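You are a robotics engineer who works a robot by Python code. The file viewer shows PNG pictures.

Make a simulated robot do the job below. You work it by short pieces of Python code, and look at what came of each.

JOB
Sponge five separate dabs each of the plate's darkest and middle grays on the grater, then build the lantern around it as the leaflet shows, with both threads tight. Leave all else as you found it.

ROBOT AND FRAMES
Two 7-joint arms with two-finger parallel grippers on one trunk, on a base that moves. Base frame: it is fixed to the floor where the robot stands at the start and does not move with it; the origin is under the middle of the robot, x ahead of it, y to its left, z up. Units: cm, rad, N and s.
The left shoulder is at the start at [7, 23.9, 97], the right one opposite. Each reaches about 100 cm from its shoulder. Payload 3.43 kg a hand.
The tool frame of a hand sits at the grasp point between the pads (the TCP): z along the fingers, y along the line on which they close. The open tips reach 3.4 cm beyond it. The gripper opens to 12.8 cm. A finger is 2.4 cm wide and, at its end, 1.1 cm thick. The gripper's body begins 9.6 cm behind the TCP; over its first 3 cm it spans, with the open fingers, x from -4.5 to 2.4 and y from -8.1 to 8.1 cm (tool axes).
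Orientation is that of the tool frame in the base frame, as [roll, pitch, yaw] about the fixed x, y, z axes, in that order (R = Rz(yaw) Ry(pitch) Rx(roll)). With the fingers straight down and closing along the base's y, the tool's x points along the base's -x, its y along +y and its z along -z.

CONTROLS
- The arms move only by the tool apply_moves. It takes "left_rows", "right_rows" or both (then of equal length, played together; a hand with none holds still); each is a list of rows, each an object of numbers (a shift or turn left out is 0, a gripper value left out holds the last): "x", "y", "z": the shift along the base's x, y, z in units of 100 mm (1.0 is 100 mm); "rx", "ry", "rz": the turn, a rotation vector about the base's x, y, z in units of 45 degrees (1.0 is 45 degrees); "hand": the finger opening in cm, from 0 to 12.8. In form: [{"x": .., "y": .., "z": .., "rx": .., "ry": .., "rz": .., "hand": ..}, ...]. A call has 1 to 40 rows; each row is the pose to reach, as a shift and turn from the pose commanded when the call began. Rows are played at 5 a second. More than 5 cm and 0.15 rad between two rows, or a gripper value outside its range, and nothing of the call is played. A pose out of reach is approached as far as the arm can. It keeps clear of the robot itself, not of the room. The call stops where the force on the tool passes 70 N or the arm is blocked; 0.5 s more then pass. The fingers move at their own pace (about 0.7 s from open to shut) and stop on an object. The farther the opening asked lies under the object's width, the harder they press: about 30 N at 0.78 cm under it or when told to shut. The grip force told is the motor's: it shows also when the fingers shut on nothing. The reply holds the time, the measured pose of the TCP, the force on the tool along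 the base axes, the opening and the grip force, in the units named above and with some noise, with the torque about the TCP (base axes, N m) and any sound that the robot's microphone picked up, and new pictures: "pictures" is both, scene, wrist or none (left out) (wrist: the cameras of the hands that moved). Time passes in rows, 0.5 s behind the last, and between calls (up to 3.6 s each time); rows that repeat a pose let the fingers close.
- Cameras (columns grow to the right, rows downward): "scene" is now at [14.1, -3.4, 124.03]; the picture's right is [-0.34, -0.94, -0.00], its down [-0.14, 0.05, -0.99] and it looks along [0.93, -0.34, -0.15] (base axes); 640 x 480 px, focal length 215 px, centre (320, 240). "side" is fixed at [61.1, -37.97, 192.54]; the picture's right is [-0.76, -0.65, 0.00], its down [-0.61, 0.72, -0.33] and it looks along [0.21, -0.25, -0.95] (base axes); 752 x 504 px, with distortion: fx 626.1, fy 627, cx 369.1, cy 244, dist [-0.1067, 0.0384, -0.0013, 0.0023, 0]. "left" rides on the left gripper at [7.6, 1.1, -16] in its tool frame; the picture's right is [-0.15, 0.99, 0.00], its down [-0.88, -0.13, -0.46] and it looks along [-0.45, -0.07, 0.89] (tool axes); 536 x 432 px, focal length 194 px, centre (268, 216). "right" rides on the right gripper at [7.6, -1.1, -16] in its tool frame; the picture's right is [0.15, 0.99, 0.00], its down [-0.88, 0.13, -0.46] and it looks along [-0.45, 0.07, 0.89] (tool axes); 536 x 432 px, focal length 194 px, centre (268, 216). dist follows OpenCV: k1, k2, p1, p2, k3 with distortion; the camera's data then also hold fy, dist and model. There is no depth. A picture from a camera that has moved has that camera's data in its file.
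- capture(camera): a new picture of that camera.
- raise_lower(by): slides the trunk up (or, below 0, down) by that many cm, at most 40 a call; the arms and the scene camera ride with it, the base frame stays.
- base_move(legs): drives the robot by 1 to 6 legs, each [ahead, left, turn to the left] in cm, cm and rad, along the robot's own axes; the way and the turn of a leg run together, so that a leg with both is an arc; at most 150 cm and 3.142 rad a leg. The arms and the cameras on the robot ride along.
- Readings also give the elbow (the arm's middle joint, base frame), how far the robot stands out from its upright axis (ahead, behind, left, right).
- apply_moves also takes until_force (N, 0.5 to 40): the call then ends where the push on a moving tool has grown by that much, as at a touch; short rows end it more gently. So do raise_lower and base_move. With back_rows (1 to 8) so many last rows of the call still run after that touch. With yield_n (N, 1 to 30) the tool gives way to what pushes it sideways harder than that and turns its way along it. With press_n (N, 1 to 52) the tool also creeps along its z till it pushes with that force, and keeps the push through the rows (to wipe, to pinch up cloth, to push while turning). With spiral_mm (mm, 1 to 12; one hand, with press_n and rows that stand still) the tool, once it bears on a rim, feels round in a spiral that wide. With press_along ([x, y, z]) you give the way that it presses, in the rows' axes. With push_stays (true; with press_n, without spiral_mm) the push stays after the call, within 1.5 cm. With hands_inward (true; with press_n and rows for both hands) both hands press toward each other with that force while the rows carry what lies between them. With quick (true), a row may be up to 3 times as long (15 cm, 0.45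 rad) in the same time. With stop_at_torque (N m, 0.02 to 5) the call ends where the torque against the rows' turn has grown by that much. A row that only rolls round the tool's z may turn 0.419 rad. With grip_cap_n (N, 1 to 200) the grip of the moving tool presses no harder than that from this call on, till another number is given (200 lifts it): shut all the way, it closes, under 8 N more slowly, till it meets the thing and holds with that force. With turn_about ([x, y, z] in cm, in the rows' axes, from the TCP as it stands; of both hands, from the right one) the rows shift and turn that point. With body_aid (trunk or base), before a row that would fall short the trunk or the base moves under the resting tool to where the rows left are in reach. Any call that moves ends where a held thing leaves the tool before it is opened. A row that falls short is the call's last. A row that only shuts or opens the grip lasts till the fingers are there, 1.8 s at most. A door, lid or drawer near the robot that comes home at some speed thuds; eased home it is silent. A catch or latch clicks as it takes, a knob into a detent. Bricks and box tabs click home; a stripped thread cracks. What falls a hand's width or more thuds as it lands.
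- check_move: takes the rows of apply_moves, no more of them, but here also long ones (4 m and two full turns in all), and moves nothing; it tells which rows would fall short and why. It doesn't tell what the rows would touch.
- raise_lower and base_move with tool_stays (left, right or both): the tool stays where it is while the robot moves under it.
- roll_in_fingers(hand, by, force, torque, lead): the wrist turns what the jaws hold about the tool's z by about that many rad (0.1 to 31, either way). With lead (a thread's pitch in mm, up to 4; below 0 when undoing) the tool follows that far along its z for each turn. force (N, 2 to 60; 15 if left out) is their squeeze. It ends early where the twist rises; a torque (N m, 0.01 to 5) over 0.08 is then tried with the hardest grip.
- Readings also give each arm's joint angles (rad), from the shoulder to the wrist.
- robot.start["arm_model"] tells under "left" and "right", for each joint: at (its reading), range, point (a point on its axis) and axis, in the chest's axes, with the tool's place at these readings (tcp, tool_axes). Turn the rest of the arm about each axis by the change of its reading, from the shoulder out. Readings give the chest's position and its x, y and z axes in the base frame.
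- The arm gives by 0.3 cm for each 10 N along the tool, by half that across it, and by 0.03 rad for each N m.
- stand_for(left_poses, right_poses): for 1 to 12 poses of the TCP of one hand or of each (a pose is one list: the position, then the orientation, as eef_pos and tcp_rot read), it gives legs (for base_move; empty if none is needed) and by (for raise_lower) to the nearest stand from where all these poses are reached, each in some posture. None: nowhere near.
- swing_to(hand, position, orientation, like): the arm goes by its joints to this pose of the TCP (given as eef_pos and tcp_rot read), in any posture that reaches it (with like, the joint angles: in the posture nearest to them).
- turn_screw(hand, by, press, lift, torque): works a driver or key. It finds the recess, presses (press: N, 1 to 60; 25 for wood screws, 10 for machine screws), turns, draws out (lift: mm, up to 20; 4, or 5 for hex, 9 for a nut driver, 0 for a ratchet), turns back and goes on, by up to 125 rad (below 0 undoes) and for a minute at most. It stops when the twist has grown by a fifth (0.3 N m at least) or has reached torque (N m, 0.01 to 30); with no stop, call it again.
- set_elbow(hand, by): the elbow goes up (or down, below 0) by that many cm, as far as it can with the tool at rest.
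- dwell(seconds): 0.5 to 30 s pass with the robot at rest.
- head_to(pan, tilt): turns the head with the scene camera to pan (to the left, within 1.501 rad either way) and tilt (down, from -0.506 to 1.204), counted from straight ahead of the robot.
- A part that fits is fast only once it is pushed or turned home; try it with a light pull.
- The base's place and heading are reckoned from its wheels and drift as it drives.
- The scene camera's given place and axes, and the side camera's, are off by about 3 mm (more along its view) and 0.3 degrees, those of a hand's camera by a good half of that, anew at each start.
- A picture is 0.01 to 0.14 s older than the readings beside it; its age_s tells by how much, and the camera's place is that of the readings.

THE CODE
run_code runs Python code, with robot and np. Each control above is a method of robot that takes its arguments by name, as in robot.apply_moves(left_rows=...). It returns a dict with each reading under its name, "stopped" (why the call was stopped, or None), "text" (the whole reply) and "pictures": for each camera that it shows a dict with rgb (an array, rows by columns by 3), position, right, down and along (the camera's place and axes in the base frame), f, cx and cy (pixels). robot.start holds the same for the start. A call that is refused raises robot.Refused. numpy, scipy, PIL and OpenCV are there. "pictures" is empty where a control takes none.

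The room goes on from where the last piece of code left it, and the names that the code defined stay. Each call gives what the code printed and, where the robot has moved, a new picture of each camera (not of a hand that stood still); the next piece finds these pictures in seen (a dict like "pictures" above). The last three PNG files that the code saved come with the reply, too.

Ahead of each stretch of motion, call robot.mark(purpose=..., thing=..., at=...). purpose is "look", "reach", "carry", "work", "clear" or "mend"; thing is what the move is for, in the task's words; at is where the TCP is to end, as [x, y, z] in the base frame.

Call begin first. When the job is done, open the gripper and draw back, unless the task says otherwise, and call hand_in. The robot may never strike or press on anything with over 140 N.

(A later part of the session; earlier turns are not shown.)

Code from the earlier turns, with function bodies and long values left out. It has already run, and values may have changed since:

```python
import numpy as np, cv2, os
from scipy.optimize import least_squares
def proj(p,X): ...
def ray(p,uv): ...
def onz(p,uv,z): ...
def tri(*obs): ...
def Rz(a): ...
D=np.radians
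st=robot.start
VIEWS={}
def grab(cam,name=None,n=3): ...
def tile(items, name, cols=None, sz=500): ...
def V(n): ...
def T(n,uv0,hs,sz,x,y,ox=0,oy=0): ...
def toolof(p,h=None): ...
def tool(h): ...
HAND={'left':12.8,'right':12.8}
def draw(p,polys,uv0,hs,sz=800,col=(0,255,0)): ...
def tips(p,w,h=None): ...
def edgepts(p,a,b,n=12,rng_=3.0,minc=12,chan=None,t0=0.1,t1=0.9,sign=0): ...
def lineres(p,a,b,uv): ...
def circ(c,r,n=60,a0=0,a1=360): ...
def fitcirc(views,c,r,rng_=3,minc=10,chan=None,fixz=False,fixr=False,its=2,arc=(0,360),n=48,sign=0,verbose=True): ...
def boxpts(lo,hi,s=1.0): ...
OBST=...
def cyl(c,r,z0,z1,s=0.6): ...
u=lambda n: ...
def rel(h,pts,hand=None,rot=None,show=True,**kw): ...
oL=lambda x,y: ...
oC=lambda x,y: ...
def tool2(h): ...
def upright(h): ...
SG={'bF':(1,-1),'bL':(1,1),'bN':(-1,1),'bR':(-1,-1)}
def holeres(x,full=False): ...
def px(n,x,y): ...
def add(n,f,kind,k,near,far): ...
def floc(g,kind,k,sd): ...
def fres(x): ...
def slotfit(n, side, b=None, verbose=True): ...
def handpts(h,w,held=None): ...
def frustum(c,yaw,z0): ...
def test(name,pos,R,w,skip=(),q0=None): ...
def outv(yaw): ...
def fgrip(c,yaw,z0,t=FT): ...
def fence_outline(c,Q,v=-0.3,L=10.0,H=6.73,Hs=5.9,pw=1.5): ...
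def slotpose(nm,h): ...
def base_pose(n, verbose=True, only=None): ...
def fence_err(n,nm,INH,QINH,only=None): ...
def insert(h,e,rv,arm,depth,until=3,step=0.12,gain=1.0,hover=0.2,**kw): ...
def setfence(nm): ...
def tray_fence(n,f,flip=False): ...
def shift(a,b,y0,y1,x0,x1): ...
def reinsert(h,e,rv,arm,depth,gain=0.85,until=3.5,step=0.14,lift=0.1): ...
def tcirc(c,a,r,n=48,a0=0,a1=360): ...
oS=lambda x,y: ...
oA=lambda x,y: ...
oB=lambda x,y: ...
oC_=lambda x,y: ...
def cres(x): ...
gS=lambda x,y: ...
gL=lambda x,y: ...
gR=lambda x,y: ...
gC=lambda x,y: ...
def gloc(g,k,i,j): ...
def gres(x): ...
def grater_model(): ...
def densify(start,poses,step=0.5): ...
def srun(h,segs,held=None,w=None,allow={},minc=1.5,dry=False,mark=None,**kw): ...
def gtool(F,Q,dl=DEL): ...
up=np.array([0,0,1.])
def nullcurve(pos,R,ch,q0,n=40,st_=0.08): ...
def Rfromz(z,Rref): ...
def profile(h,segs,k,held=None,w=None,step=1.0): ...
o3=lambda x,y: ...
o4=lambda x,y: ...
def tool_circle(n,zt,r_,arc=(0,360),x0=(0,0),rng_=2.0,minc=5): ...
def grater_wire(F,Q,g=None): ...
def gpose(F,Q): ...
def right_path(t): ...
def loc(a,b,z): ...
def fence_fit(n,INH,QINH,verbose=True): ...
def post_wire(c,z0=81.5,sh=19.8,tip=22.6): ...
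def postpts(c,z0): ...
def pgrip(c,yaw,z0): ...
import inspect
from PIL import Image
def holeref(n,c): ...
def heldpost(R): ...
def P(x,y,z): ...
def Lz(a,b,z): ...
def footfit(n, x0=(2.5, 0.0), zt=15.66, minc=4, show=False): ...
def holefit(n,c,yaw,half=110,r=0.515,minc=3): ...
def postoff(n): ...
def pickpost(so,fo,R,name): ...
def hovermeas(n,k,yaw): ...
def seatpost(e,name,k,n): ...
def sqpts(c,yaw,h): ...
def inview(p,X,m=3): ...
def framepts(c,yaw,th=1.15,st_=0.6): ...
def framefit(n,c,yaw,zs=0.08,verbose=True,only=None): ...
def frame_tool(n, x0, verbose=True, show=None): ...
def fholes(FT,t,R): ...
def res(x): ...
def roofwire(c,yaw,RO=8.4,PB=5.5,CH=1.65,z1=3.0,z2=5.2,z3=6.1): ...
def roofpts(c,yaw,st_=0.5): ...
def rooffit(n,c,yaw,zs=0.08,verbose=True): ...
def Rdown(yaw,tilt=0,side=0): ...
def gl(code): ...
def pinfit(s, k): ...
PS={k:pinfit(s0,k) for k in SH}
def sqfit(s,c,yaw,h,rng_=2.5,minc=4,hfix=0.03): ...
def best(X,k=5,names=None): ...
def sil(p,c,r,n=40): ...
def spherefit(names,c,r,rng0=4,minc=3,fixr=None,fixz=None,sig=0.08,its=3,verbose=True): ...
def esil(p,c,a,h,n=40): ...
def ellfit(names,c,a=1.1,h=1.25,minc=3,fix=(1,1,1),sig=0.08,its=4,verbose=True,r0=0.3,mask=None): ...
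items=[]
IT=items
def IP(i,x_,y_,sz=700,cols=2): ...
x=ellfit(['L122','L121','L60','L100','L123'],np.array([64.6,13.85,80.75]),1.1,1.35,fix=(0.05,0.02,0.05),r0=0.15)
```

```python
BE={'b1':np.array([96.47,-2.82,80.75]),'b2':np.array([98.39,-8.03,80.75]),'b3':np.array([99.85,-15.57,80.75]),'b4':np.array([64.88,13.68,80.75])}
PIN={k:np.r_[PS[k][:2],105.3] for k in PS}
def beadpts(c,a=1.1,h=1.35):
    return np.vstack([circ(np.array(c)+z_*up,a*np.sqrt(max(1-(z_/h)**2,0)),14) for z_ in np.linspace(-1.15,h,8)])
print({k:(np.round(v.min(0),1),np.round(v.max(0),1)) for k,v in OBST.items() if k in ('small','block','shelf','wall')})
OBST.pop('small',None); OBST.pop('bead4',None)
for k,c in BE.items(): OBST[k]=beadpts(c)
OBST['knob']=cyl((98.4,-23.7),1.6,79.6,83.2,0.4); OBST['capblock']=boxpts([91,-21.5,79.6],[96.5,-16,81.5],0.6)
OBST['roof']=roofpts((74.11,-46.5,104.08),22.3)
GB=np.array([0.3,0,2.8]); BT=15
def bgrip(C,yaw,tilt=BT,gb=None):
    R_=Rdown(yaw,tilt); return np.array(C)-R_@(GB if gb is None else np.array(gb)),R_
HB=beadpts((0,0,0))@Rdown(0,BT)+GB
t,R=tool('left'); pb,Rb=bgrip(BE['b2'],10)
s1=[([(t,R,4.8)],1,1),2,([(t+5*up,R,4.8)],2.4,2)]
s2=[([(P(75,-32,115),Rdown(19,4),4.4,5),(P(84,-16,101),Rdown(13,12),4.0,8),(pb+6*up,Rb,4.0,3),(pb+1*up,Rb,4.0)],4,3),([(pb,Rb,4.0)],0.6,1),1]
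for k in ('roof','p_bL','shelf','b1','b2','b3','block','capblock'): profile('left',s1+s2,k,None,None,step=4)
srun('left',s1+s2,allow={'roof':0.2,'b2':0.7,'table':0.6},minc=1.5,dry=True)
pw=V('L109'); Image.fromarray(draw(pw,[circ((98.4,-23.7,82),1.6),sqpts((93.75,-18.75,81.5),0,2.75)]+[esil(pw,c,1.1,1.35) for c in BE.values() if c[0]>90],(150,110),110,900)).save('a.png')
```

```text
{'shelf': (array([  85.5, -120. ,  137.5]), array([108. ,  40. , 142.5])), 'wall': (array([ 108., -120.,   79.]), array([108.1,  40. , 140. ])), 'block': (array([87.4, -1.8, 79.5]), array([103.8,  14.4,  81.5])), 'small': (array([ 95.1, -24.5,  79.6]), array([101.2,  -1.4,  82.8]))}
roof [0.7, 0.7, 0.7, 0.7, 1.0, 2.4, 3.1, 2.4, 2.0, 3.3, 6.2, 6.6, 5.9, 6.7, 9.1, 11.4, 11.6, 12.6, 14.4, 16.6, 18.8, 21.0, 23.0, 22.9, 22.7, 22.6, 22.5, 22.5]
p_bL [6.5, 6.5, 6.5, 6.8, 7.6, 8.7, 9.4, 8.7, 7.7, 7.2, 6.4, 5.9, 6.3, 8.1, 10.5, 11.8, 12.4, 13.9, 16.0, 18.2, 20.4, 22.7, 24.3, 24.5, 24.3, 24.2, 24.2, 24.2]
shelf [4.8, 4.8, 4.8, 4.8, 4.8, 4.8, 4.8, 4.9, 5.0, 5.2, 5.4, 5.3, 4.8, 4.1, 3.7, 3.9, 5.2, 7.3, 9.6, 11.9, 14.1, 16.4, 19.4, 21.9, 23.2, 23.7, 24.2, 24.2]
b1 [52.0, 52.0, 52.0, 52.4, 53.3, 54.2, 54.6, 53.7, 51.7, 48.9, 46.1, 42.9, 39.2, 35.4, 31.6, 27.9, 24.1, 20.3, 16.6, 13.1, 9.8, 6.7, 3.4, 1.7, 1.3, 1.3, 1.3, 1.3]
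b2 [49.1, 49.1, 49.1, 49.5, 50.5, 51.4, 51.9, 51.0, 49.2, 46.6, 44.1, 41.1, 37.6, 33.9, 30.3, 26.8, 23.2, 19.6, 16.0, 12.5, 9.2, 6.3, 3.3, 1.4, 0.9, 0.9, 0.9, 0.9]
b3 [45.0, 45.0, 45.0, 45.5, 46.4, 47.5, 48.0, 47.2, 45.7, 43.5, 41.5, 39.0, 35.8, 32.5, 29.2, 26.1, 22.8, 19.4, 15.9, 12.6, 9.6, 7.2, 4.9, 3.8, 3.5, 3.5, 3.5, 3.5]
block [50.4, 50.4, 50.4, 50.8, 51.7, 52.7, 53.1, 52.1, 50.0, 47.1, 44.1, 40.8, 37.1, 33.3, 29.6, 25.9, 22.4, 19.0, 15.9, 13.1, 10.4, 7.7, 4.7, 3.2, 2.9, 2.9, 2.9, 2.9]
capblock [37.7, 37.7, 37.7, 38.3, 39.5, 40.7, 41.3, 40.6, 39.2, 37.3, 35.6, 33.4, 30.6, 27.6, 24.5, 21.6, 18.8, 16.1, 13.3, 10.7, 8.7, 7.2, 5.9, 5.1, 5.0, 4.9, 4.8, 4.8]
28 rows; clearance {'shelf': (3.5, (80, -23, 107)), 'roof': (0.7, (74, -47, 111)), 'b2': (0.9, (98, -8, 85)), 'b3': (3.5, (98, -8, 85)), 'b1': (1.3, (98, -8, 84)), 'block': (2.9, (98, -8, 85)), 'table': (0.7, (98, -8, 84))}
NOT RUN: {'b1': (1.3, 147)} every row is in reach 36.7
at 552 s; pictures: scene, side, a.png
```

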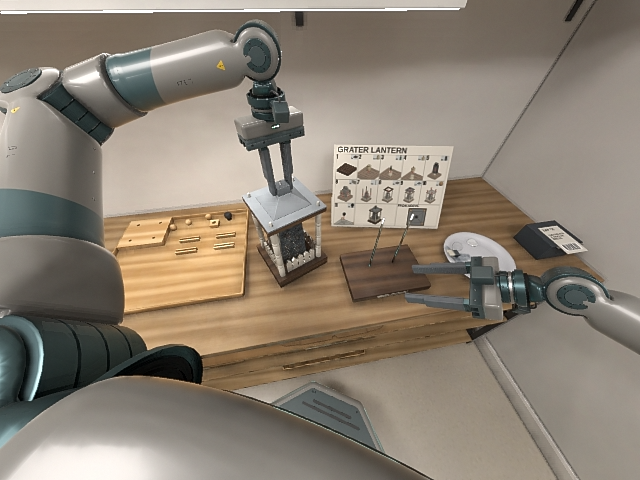

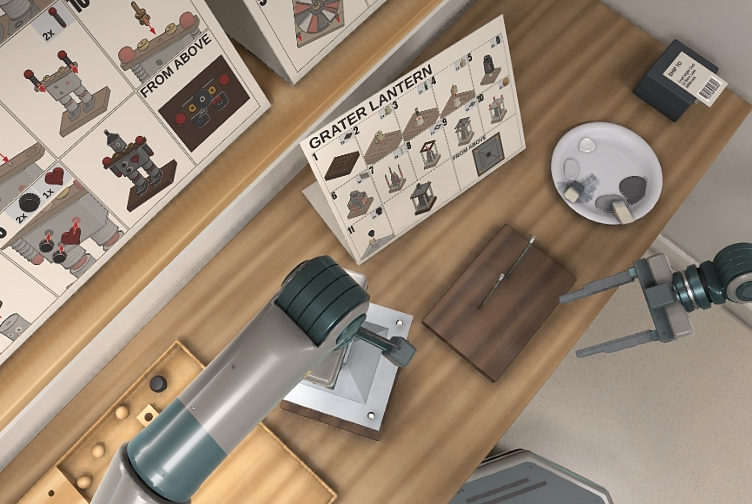

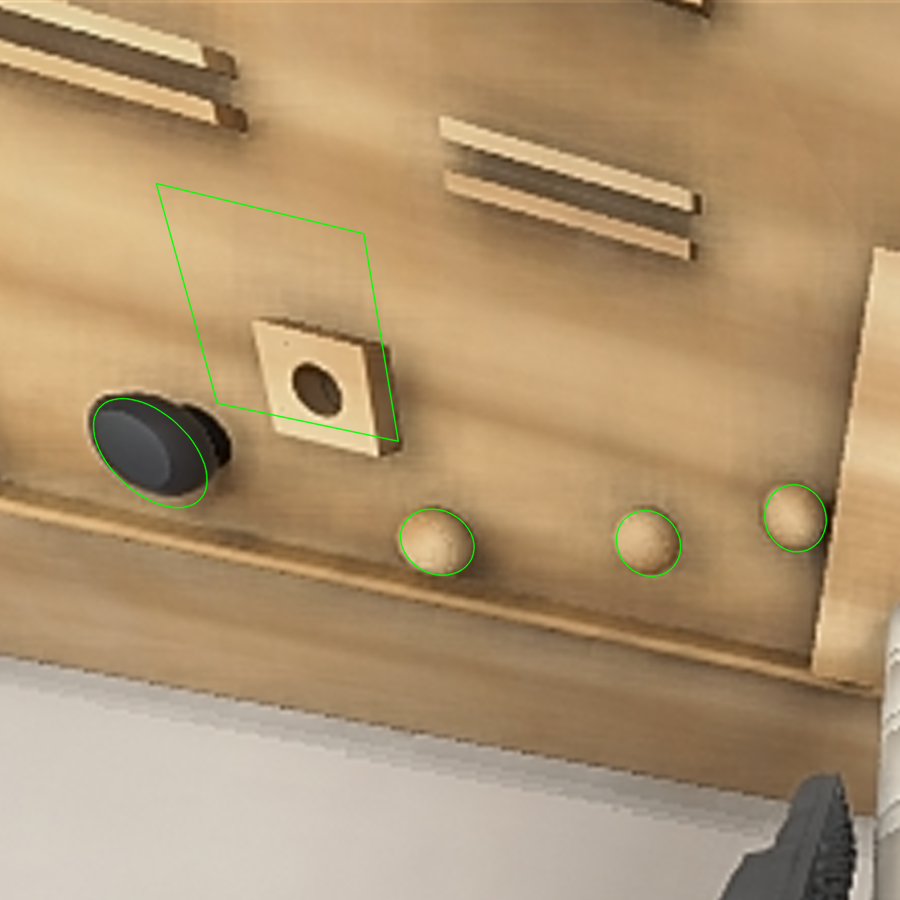

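```python
cb=np.array([onz(*T('L109',(150,110),110,900,x_,y_),81.0) for x_,y_ in ((253,320),(362,346),(378,456),(276,430))]); print(cb)
OBST['capblock']=boxpts([cb[:,0].min(),cb[:,1].min(),79.6],[cb[:,0].max(),cb[:,1].max(),81.3],0.5)
t,R=tool('left'); pb,Rb=bgrip(BE['b2'],-6)
s1=[([(t,R,4.8)],1,1),2,([(t+5.6*up,R,4.8)],2.6,2)]
s2=[([(P(74,-32,116),Rdown(17,3),4.4,5),(P(84,-15,100),Rdown(4,12),3.8,8),(pb+6*up,Rb,3.8,3),(pb+1*up,Rb,3.8)],4,3),([(pb,Rb,3.8)],0.6,1),1]
def beadlook(n,C,fixz=0.03,show=True,mask=None):
    x_=ellfit([n],np.array(C,float),1.1,1.38,fix=(fixz,0.01,0.02),sig=1e-4,r0=0.3,verbose=True,mask=mask); t_,R_=toolof(VIEWS[n]); print('bead in tool',R_.T@(x_[:3]-t_),'tool',t_)
    if show: Image.fromarray(draw(V(n),[esil(V(n),x_[:3],1.1,1.38)]+tips(VIEWS[n],HAND['left'],'left'),proj(V(n),x_[:3]),42,800)).save('a.png')
    return x_[:3]
r=srun('left',s1,allow={'roof':0.2},minc=2.3,mark=('clear','roof'))
if r: r=srun('left',s2,allow={'b2':0.7,'table':0.6,'b1':1.4},minc=2.3,mark=('reach','first bead'))
if r:
    grab('left','L130',n=5); grab('side','S130',n=6); grab('scene','C130',n=6); C=beadlook('L130',BE['b2'])
```

```text
[[ 93.969 -20.057  81.   ]
 [ 94.013 -16.881  81.   ]
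 [ 97.235 -17.002  81.   ]
 [ 97.08  -20.173  81.   ]]
7 rows; clearance {'roof': (0.7, (74, -47, 111))}
None [73.91, -46.44, 116.26] [3.139, -0.005, -2.751] F [-0.2, 0.7, 0.0] w 4.83 q [1.908, 0.888, -1.464, 1.922, -1.234, 1.834, -1.103] elb [73.07, -13.62, 130.33] []
21 rows; clearance {'roof': (2.5, (74, -43, 116)), 'b2': (0.8, (98, -8, 84)), 'b1': (1.4, (98, -8, 84)), 'block': (3.1, (98, -8, 84)), 'b3': (3.3, (98, -8, 84)), 'table': (0.7, (98, -8, 84))}
None [97.95, -8.03, 83.59] [-3.133, 0.264, 3.035] F [-0.8, -0.2, 0.5] w 3.8 q [1.471, 1.442, -1.847, 1.41, -1.644, 0.953, -2.669] elb [62.78, 5.65, 118.68] []
[98.17  -7.925 80.755  1.104  1.392] [36] 0.02
bead in tool [0.523 0.095 2.596] tool [97.989 -7.986 83.397]
at 560 s; pictures: scene, left, side, a.png
```

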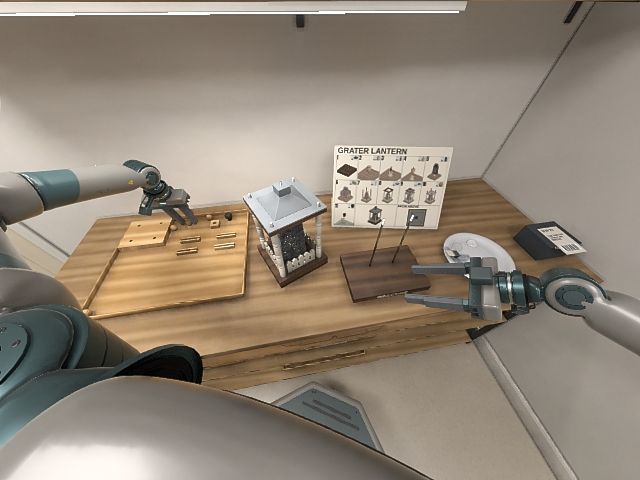

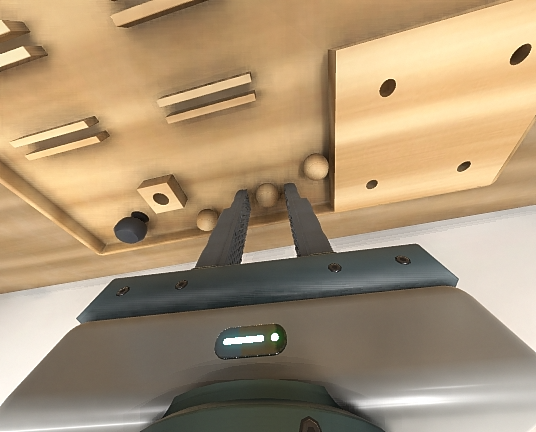

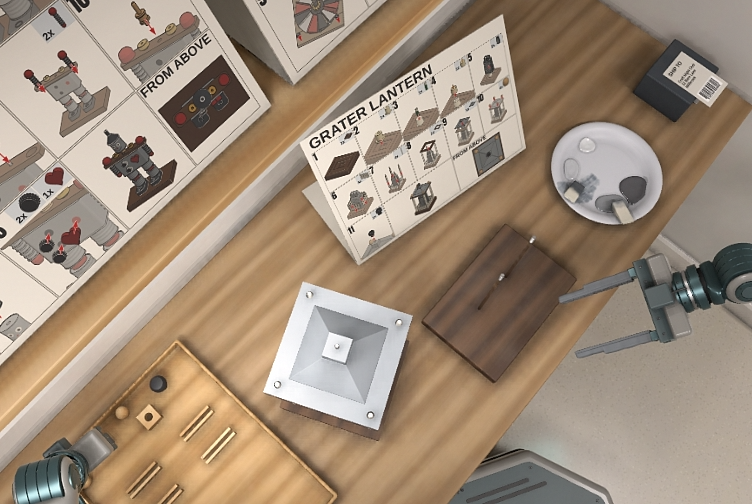

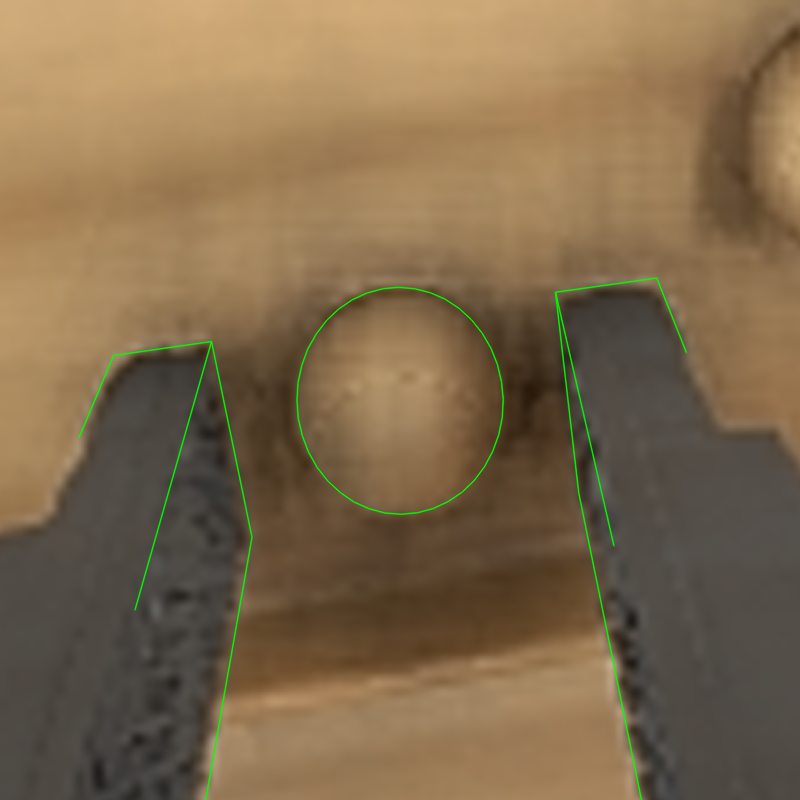

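```python
def closebead(n,C,xt=0.3,**kw):
    t_,R_=toolof(VIEWS[n]); q=R_.T@(C-t_); hx=R_[:,0].copy(); hx[2]=0; hx/=np.linalg.norm(hx)
    d_=0.85*(R_[:,1]*q[1]+hx*(q[0]-xt)); d_[2]=0; print('shift',d_); w0=HAND['left']
    return rel('left',[d_]*6,hand=[w0-0.4,2.9,2.4,1.9,1.3,1.3],**kw)
r=closebead('L130',C)
grab('left','L131',n=5); C=beadlook('L131',C)
s0=V('S130'); print({k:fitcirc([s0],np.r_[PIN[k][:2],104.08],0.5,rng_=2,minc=4,fixz=True,verbose=False)[[0,1,3]] for k in PIN}, sqfit(s0,(74.1,-46.5,104.08),22.3,8.41))
Image.fromarray(tile([(s0,proj(s0,PIN[k]),9) for k in PIN]+[(s0,proj(s0,(74.1,-46.5,110)),18)],None,5,300)).save('b.png')
```

```text
shift [-0.18   0.101  0.   ]
rows 6 None | pos [97.76, -7.86, 83.64] [-3.131, 0.26, 3.035] F [-0.9, 1.3, 1.1] M [0.01, -0.04, -0.06] w 2.15 g 28.0 []
[98.376 -8.047 80.757  1.102  1.517] [29] 0.02
bead in tool [ 0.185 -0.016  3.006] tool [97.783 -7.942 83.708]
{'bF': array([ 83.114, -50.292,   0.296]), 'bL': array([ 77.895, -37.759,   0.424]), 'bN': array([ 65.28 , -42.836,   0.305]), 'bR': array([ 70.505, -55.502,   0.285])} (array([ 74.158, -46.521,  22.398,   8.419]), [24, 24, 24, 24])
at 561 s; pictures: scene, left, side, a.png, b.png
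```

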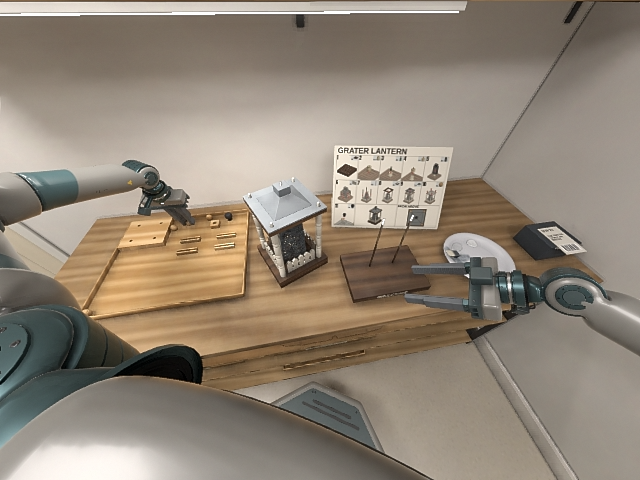

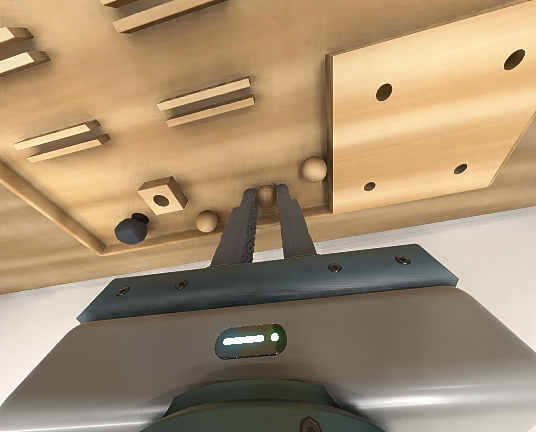

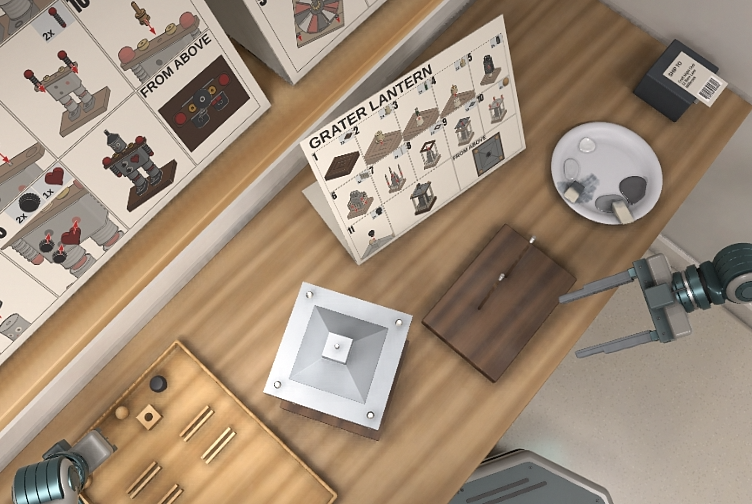

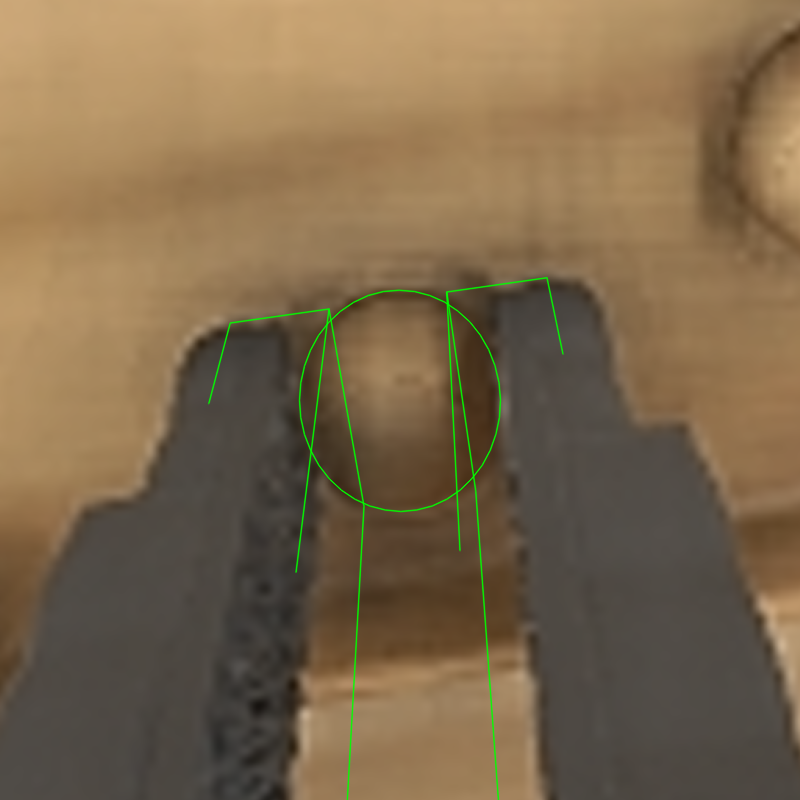

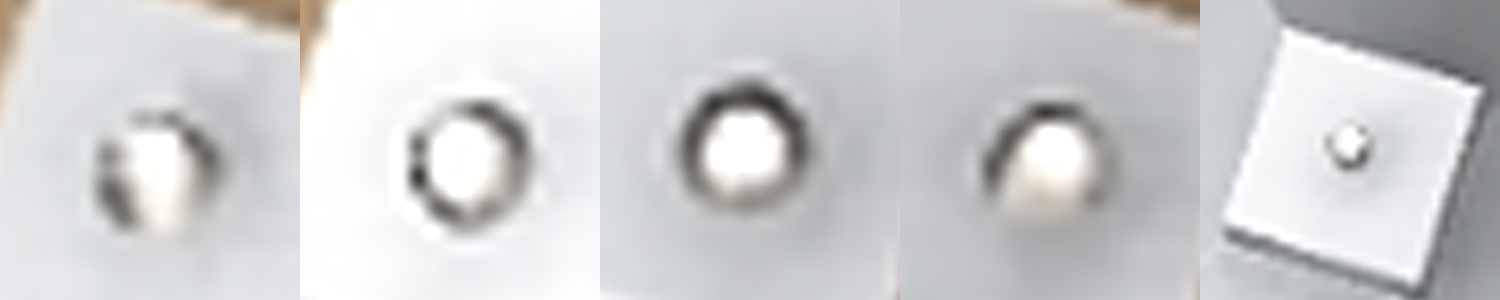

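```python
OBST.pop('b2',None); gb=np.array([0.25,0,2.88]); HB=beadpts((0,0,0))@Rdown(0,BT)+gb
t,R=tool('left'); ph,Rh=bgrip(np.r_[PIN['bF'][:2],108.2],22,gb=gb); print(ph)
segs=[([(t+5*up,R,None,3),(P(88,-23,100),Rdown(6,BT),None,8),(P(84.2,-33,112),Rdown(16,BT),None,4),(ph+P(0.2,3,1.3),Rh,None,2),(ph,Rh)],3.8,4),1]
for k in ('roof','p_bL','p_bF','shelf','capblock'): profile('left',segs,k,HB,2.2,step=4)
r=srun('left',segs,HB,2.2,allow={'table':0.3,'b1':1.5,'p_bF':1.2},minc=2.0,mark=('carry','first bead'))
if r:
    grab('left','L132',n=6); grab('side','S132',n=6); grab('scene','C132',n=6); t,R=toolof(VIEWS['L132']); c=t+R@gb; print(t,c)
    p=V('L132'); Image.fromarray(np.hstack([draw(p,[esil(p,c,1.12,1.38),circ(PIN['bF'],0.28),circ(np.r_[PIN['bF'][:2],104.08],0.43)],proj(p,c-1.5*up),32,750),tile([(V('C132'),proj(V('C132'),c),20)],None,1,750)])).save('a.png')
```

```text
[ 82.504 -50.399 111.047]
roof [24.2, 23.9, 22.7, 19.7, 16.7, 13.8, 11.2, 9.2, 8.7, 9.2, 8.1, 7.1, 6.4, 5.5, 4.6, 4.2, 4.0, 3.3, 3.0, 3.0]
p_bL [25.2, 25.2, 24.2, 21.2, 18.2, 15.4, 12.7, 10.3, 9.1, 9.4, 9.1, 8.1, 6.9, 5.8, 5.5, 7.2, 9.2, 10.5, 11.1, 11.1]
p_bF [35.0, 35.0, 34.0, 31.1, 28.1, 25.1, 22.4, 19.9, 17.7, 16.3, 15.8, 16.2, 13.8, 10.4, 7.0, 4.2, 3.1, 2.1, 1.7, 1.7]
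shelf [23.0, 21.2, 18.7, 16.5, 14.6, 12.6, 10.6, 8.4, 6.0, 3.5, 1.7, 1.6, 1.7, 2.0, 2.1, 2.3, 2.5, 2.8, 2.8, 2.8]
capblock [6.7, 6.9, 7.2, 7.2, 8.2, 9.8, 12.0, 14.6, 17.6, 20.9, 24.3, 27.8, 30.8, 32.8, 34.8, 37.1, 38.7, 39.4, 39.7, 39.7]
20 rows; clearance {'block': (3.9, (98, -8, 84)), 'b1': (2.1, (98, -8, 84)), 'table': (1.0, (98, -8, 84)), 'shelf': (1.5, (85, -31, 109)), 'frame': (3.4, (83, -50, 111)), 'roof': (3.0, (83, -50, 111)), 'p_bF': (1.7, (83, -50, 111))}
NOT RUN: {'shelf': (1.5, 82)} every row is in reach 39.5
at 561 s; pictures: scene, side
```

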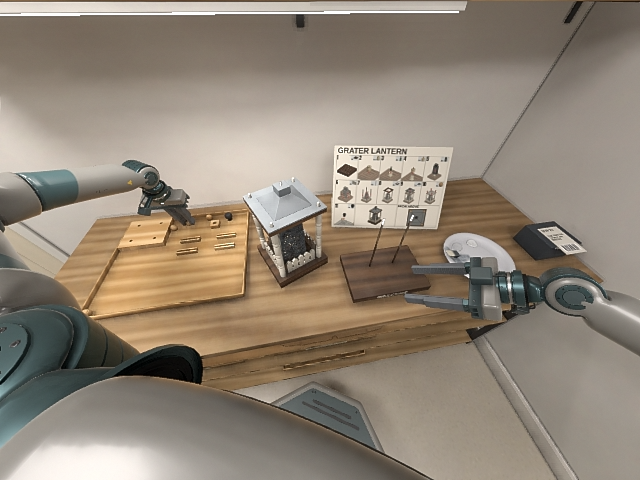

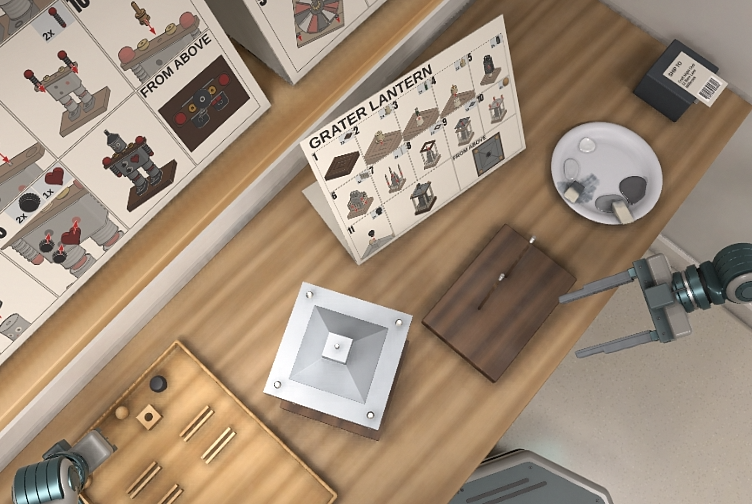

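```python
t,R=tool('left'); ph,Rh=bgrip(np.r_[PIN['bF'][:2],108.2],10,gb=gb); print(ph)
segs=[([(t+5*up,R,None,3),(P(84.5,-21,99),Rdown(0,BT),None,8),(P(80.8,-29,112.6),Rdown(5,BT),None,4),(ph+P(-0.3,3,1.3),Rh,None,2),(ph,Rh)],3.8,4),1]
for k in ('roof','p_bL','p_bF','shelf'): profile('left',segs,k,HB,2.2,step=4)
r=srun('left',segs,HB,2.2,allow={'table':0.3,'b1':1.5,'p_bF':1.2},minc=2.6,mark=('carry','first bead'))
if r:
    grab('left','L132',n=6); grab('side','S132',n=6); grab('scene','C132',n=6); t,R=toolof(VIEWS['L132']); c=t+R@gb; print(t,c)
    p=V('L132'); Image.fromarray(np.hstack([draw(p,[esil(p,c,1.12,1.38),circ(PIN['bF'],0.28),circ(np.r_[PIN['bF'][:2],104.08],0.43)],proj(p,c-1.5*up),32,750),tile([(V('C132'),proj(V('C132'),c),20)],None,1,750)])).save('a.png')
```

```text
[ 82.475 -50.298 111.047]
roof [24.2, 23.9, 22.8, 19.8, 16.7, 13.7, 10.9, 8.7, 8.0, 9.2, 8.2, 6.8, 5.8, 5.3, 4.7, 4.4, 4.3, 4.0, 3.3, 3.0, 3.0]
p_bL [25.2, 25.2, 24.2, 21.2, 18.2, 15.3, 12.6, 10.1, 8.6, 8.9, 9.5, 8.3, 6.4, 4.8, 4.4, 4.8, 6.8, 8.9, 10.3, 11.0, 11.0]
p_bF [35.0, 35.0, 34.1, 31.4, 28.8, 26.2, 24.0, 22.0, 20.4, 19.5, 19.4, 20.0, 17.5, 14.1, 10.6, 7.2, 4.4, 3.1, 2.1, 1.7, 1.7]
shelf [23.0, 21.2, 18.8, 16.7, 15.0, 13.2, 11.3, 9.4, 7.6, 6.2, 5.8, 5.7, 5.5, 5.1, 4.8, 4.4, 4.1, 3.9, 4.0, 4.0, 4.0]
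21 rows; clearance {'block': (3.9, (98, -8, 84)), 'b1': (2.1, (98, -8, 84)), 'table': (1.0, (98, -8, 84)), 'roof': (3.0, (82, -50, 111)), 'frame': (3.4, (82, -50, 111)), 'shelf': (3.9, (82, -47, 112)), 'p_bF': (1.7, (82, -50, 111))}
None [82.31, -50.32, 111.0] [3.138, 0.264, -2.971] F [1.4, -0.3, 0.6] w 2.15 q [1.874, 0.799, -1.616, 1.847, -1.585, 1.733, -1.389] elb [74.36, -17.54, 129.43] []
[ 82.502 -50.253 110.902] [ 83.009 -50.152 108.058]
at 567 s; pictures: scene, left, side, a.png
```

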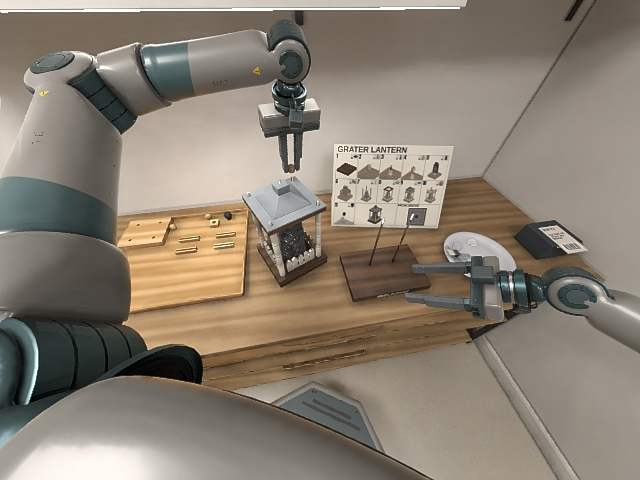

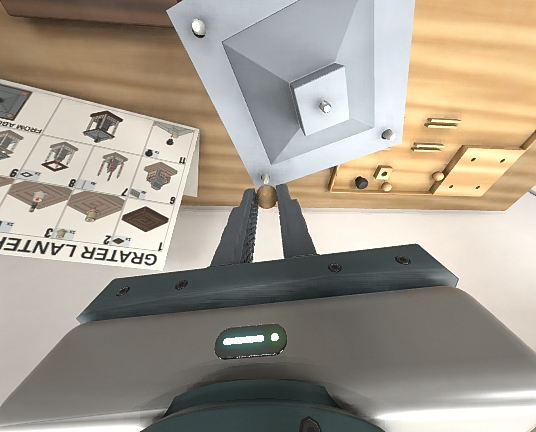

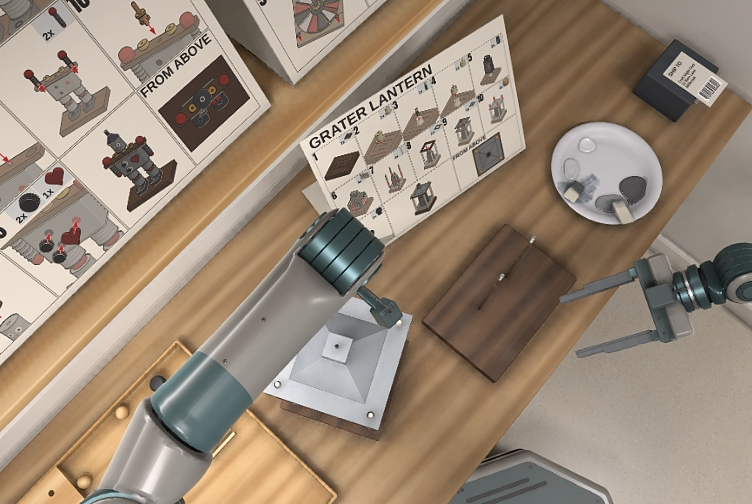

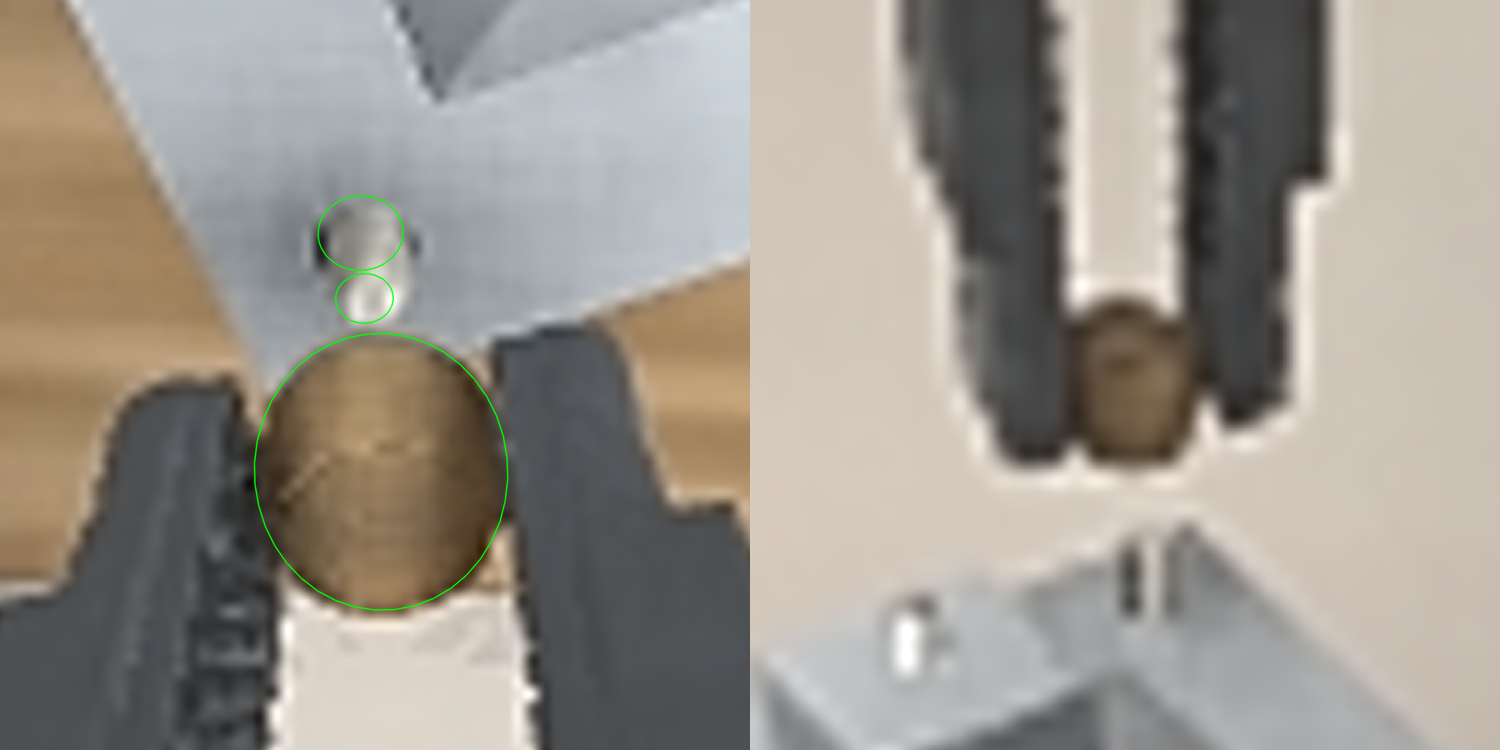

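```python
def roofedge(n,c=(74.13,-46.5,104.08),yaw=22.35,verbose=True,zs=0.15):
    p=V(n); t_,R_=toolof(VIEWS[n]); x=np.r_[c,yaw]
    L=[]
    for h_,z_ in ((8.41,0),(1.65,5.2)):
        Q=sqpts((0,0,z_),0,h_); L+=[(Q[i],Q[i+1],30 if h_>2 else 12) for i in range(4)]
    def W(y,q): return y[:3]+Rz(D(y[3]))@q
    for it in range(3):
        E=[]
        for a,b,m in L:
            uv=[]
            for s_ in np.linspace(0.06,0.94,m):
                X=W(x,a+(b-a)*s_)
                if not inview(p,X,6): continue
                q=R_.T@(X-t_); k=(3.4+16)/(q[2]+16); qx,qy=7.6+(q[0]-7.6)*k,1.1+(q[1]-1.1)*k
                if qx<1.8 and abs(qy)<st['left_width']/2+3.2 : continue
                if 7.6+(q[0]-7.6)*6.4/(q[2]+16)<2.8: continue
                uv.append(edgepts(p,W(x,a),W(x,b),1,2.5 if it==0 else 1.3,3,None,s_,s_))
            E.append(np.vstack(uv) if uv else np.zeros((0,2)))
        def res(y): return np.r_[np.concatenate([lineres(p,W(y,a),W(y,b),uv)/0.35 for (a,b,m),uv in zip(L,E) if len(uv)]),(y[2]-c[2])/zs]
        s=least_squares(res,x,loss='cauchy'); x=s.x
    if verbose: print(n,'roof',x,[len(e_) for e_ in E],round(float(np.median(np.abs(s.fun)))*0.35,2))
    return x
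def pinwire(c,ztop):
    return [circ(np.r_[c[:2],ztop+1.22],0.26,20),circ(np.r_[c[:2],ztop+1.0],0.43,24),circ(np.r_[c[:2],ztop],0.43,24)]
def beadin(n,gb0,zs=0.02):
    # centre of the held bead in the tool frame (its tool z is given), from the free parts of its outline
    p=V(n); t_,R_=toolof(VIEWS[n]); g_=np.array(gb0,float); a_,h_=1.125,1.38
    for it in range(3):
        C_=esil(p,t_+R_@g_,a_,h_,60); uv=np.vstack([edgepts(p,C_[i],C_[i+1],1,1.8 if it==0 else 1.2,3,None,0.5,0.5) for i in range(60) if abs((R_.T@(C_[i]-t_))[1])<0.85])
        rs=[ray(p,u_) for u_ in uv]; O=np.array([q[0] for q in rs]); D0=np.array([q[1] for q in rs])
        def res(y):
            S_=np.array([1,1,a_/y[2]]); Dd=D0*S_; Dd/=np.linalg.norm(Dd,axis=1)[:,None]; cc=t_+R_@np.r_[y[:2],g_[2]]
            return np.r_[(np.linalg.norm(np.cross((cc-O)*S_,Dd),axis=1)-a_)/0.03,y[1]/0.03,(y[2]-1.38)/0.1]
        s=least_squares(res,np.r_[g_[:2],h_],loss='cauchy'); g_[:2]=s.x[:2]; h_=s.x[2]
    print('bead in tool',g_,'h',round(h_,2),len(uv)); return g_,h_
xr=roofedge('L132'); gb1,hh=beadin('L132',gb); t,R=toolof(VIEWS['L132']); c=t+R@gb1; p=V('L132')
Hn={k:xr[:3]+Rz(D(xr[3]))@np.array([SG[k][0]*6.811,SG[k][1]*6.811,0]) for k in SG}; print('hole',Hn['bF'],'bead',c,'e',Hn['bF']-c)
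ims=[draw(p,pinwire(Hn[k],xr[2])+[circ(Hn[k],0.5)],proj(p,Hn[k]+0.6*up),hs,500) for k,hs in (('bF',11),('bR',20),('bL',13))]
ims2=[tile([(p,proj(p,Hn[k]+0.6*up),hs)],None,1,500) for k,hs in (('bF',11),('bR',20))]+[draw(p,[esil(p,c,1.125,hh)],proj(p,c),16,500)]
Image.fromarray(np.vstack([np.hstack(ims),np.hstack(ims2)])).save('a.png')
```

```text
L132 roof [ 74.2   -46.503 104.143  22.53 ] [19, 28, 0, 20, 12, 12, 12, 12] 0.11
bead in tool [0.224 0.005 2.88 ] h 1.5 33
hole [ 83.101 -50.185 104.143] bead [ 83.033 -50.143 108.065] e [ 0.068 -0.042 -3.922]
at 567 s; pictures: a.png
```

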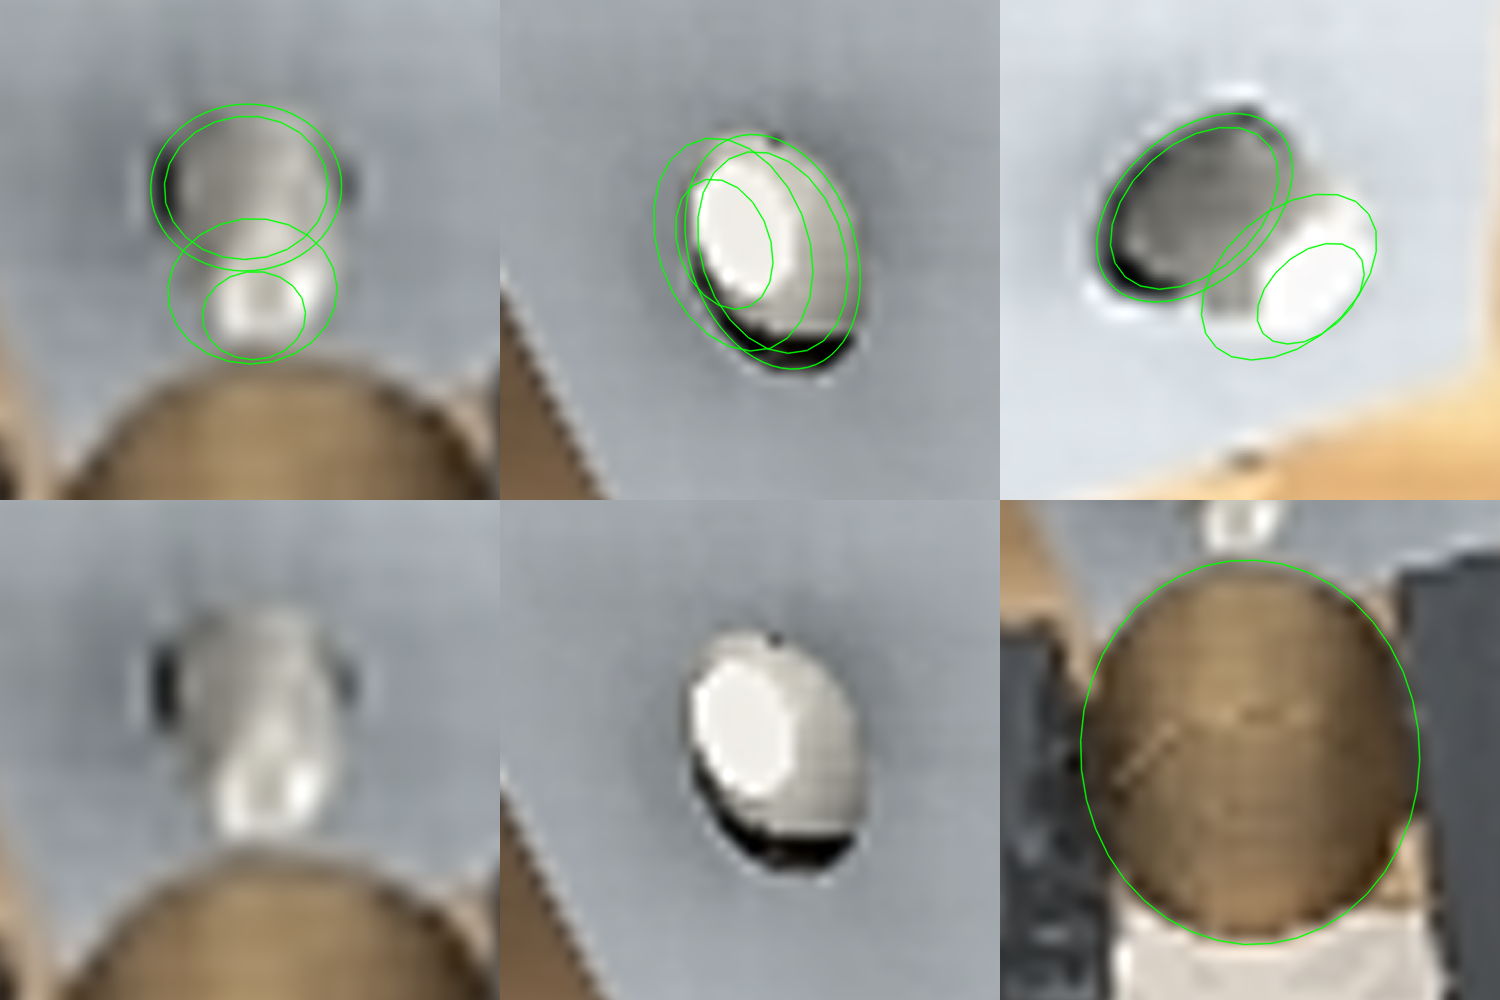

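```python
def seatbead(e,k,name,n,gb_,until=4,extra=0.5):
    # e: pin axis minus bead centre (x, y), and the height of the bead's centre over the roof plate
    zb=tool('left')[0][2]; tot=e[2]-1.15; z1=tot-1.2
    robot.mark(purpose='work',thing=name+' onto its pin',at=[round(float(v),1) for v in tool('left')[0]+np.array([e[0],e[1],-tot])])
    zs=[-(z1-0.3)*0.55,-(z1-0.3)]+list(-np.arange(z1-0.15,tot+extra,0.15)); d_=np.array([e[0],e[1],0])*0.9
    r_=rel('left',[d_+z_*up for z_ in zs],until_force=until); grab('left',n,n=5); t_,R_=toolof(VIEWS[n]); s_=grab('scene',n=5)
    xr_=roofedge(n); g_,h_=beadin(n,gb_); c_=t_+R_@g_; print('down',round(zb-t_[2],2),'of',round(tot,2),'bead centre over roof',round(c_[2]-xr_[2],2),c_)
    Image.fromarray(np.hstack([tile([(V(n),proj(V(n),c_),32)],None,1,700),tile([(s_,proj(s_,c_),20)],None,1,700)])).save('a.png'); return r_
r=seatbead((-0.02,0.01,3.92),'bF','first bead','L133',gb1)
```

```text
rows 15 stopped in row 15 (left hand): the force | pos [82.52, -50.18, 108.26] [3.14, 0.265, -2.969] F [0.4, 0.0, 1.1] M [-0.14, -0.01, -0.03] w 2.15 g 28.1 ['heard: snap']
L133 roof [ 74.314 -46.637 104.175  23.008] [20, 25, 0, 18, 12, 12, 12, 12] 0.11
bead in tool [ 0.13  -0.013  2.88 ] h 1.29 32
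down 2.58 of 2.77 bead centre over roof 1.33 [ 83.069 -50.239 105.505]
at 570 s; pictures: scene, left, side, a.png
```

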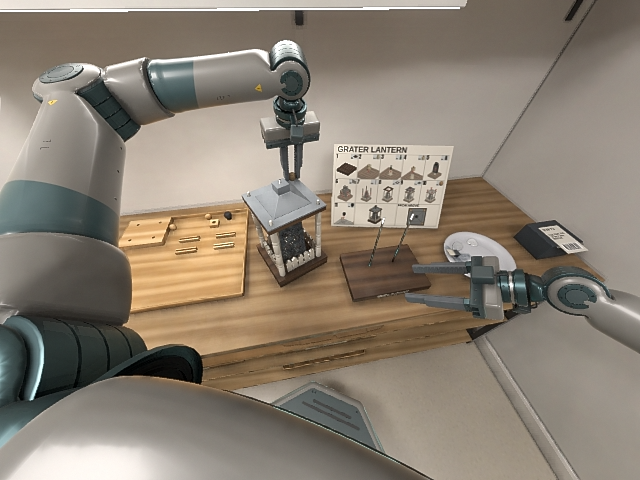

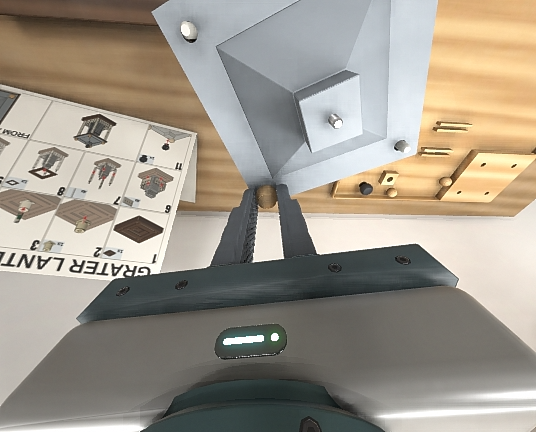

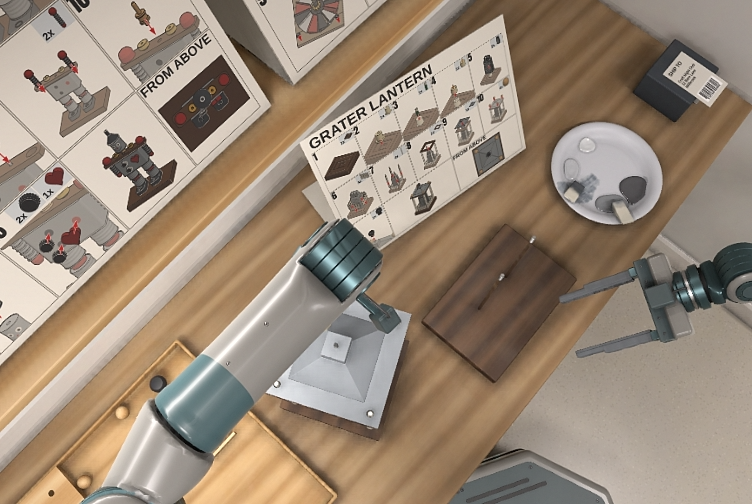

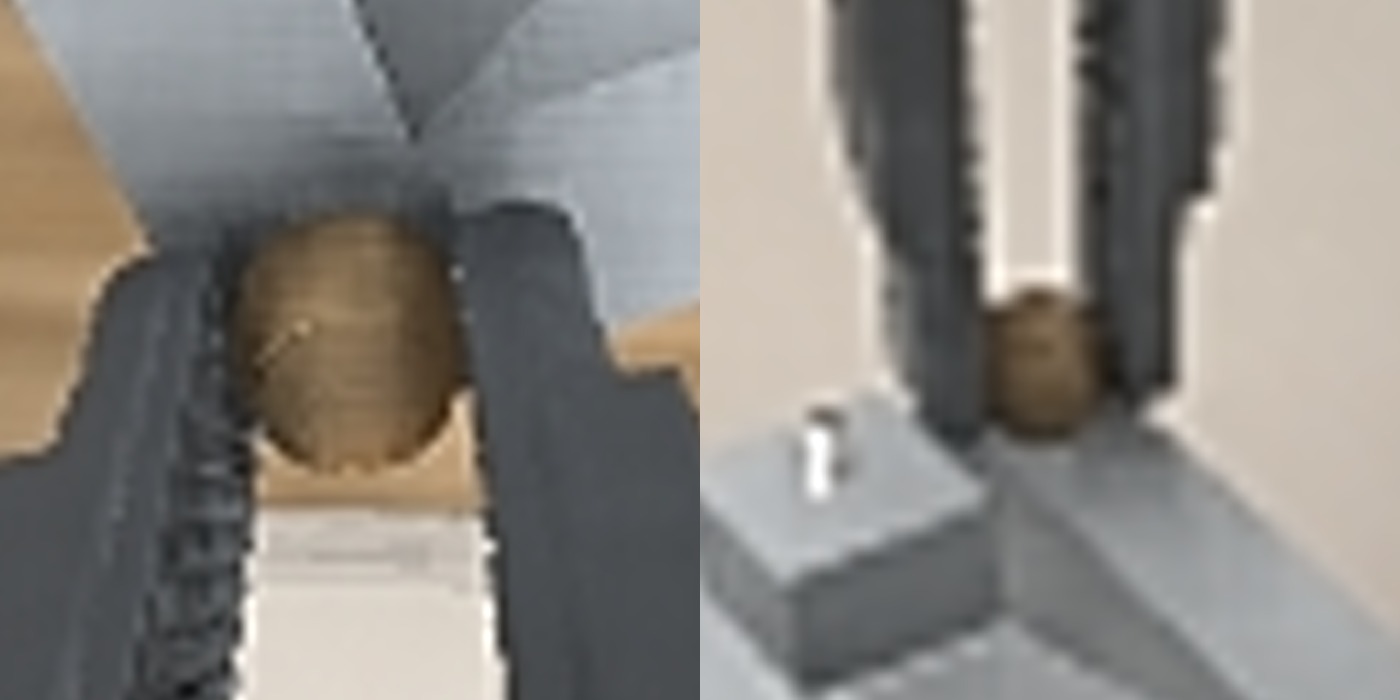

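```python
z0_=tool('left')[0][2]
r=rel('left',[(0,0,-z_) for z_ in (0.12,0.24,0.36,0.48)],until_force=8); z1_=tool('left')[0][2]; print(z0_,z1_)
r=rel('left',[(0,0,0.15),(0,0,0.3),(0,0,0.3),(0,0,0.3)],until_force=4); print(r.get('left_mean force'))
grab('left','L134',n=5); grab('side','S134',n=5); t,R=toolof(VIEWS['L134']); xr=roofedge('L134'); print(t,'bead over roof',(t+R@np.array([0.13,0,2.88]))[2]-xr[2])
s_=grab('scene','C134',n=5); c=t+R@gb1
Image.fromarray(np.hstack([tile([(V('L134'),proj(V('L134'),c),32)],None,1,600),tile([(s_,proj(s_,c),20)],None,1,600)])).save('a.png')
```

```text
rows 4 stopped in row 4 (left hand): the force  | pos [82.4, -50.39, 108.32] [3.138, 0.265, -2.97] F [-0.5, 0.1, 2.3] M [-0.08, -0.03, -0.01] w 2.15 g 29.0 []
108.31889878563116 108.40072668587779
rows 4 None | pos [82.39, -50.21, 108.34] [3.14, 0.265, -2.97] F [-0.2, -0.1, -2.4] M [-0.11, -0.01, 0.01] w 2.15 g 28.6 []
[0.21, -0.18, -2.23]
L134 roof [ 74.232 -46.493 104.288  22.728] [20, 24, 0, 16, 12, 12, 12, 12] 0.22
[ 82.405 -50.236 108.45 ] bead over roof 1.34969696005507
at 573 s; pictures: scene, side, a.png
```

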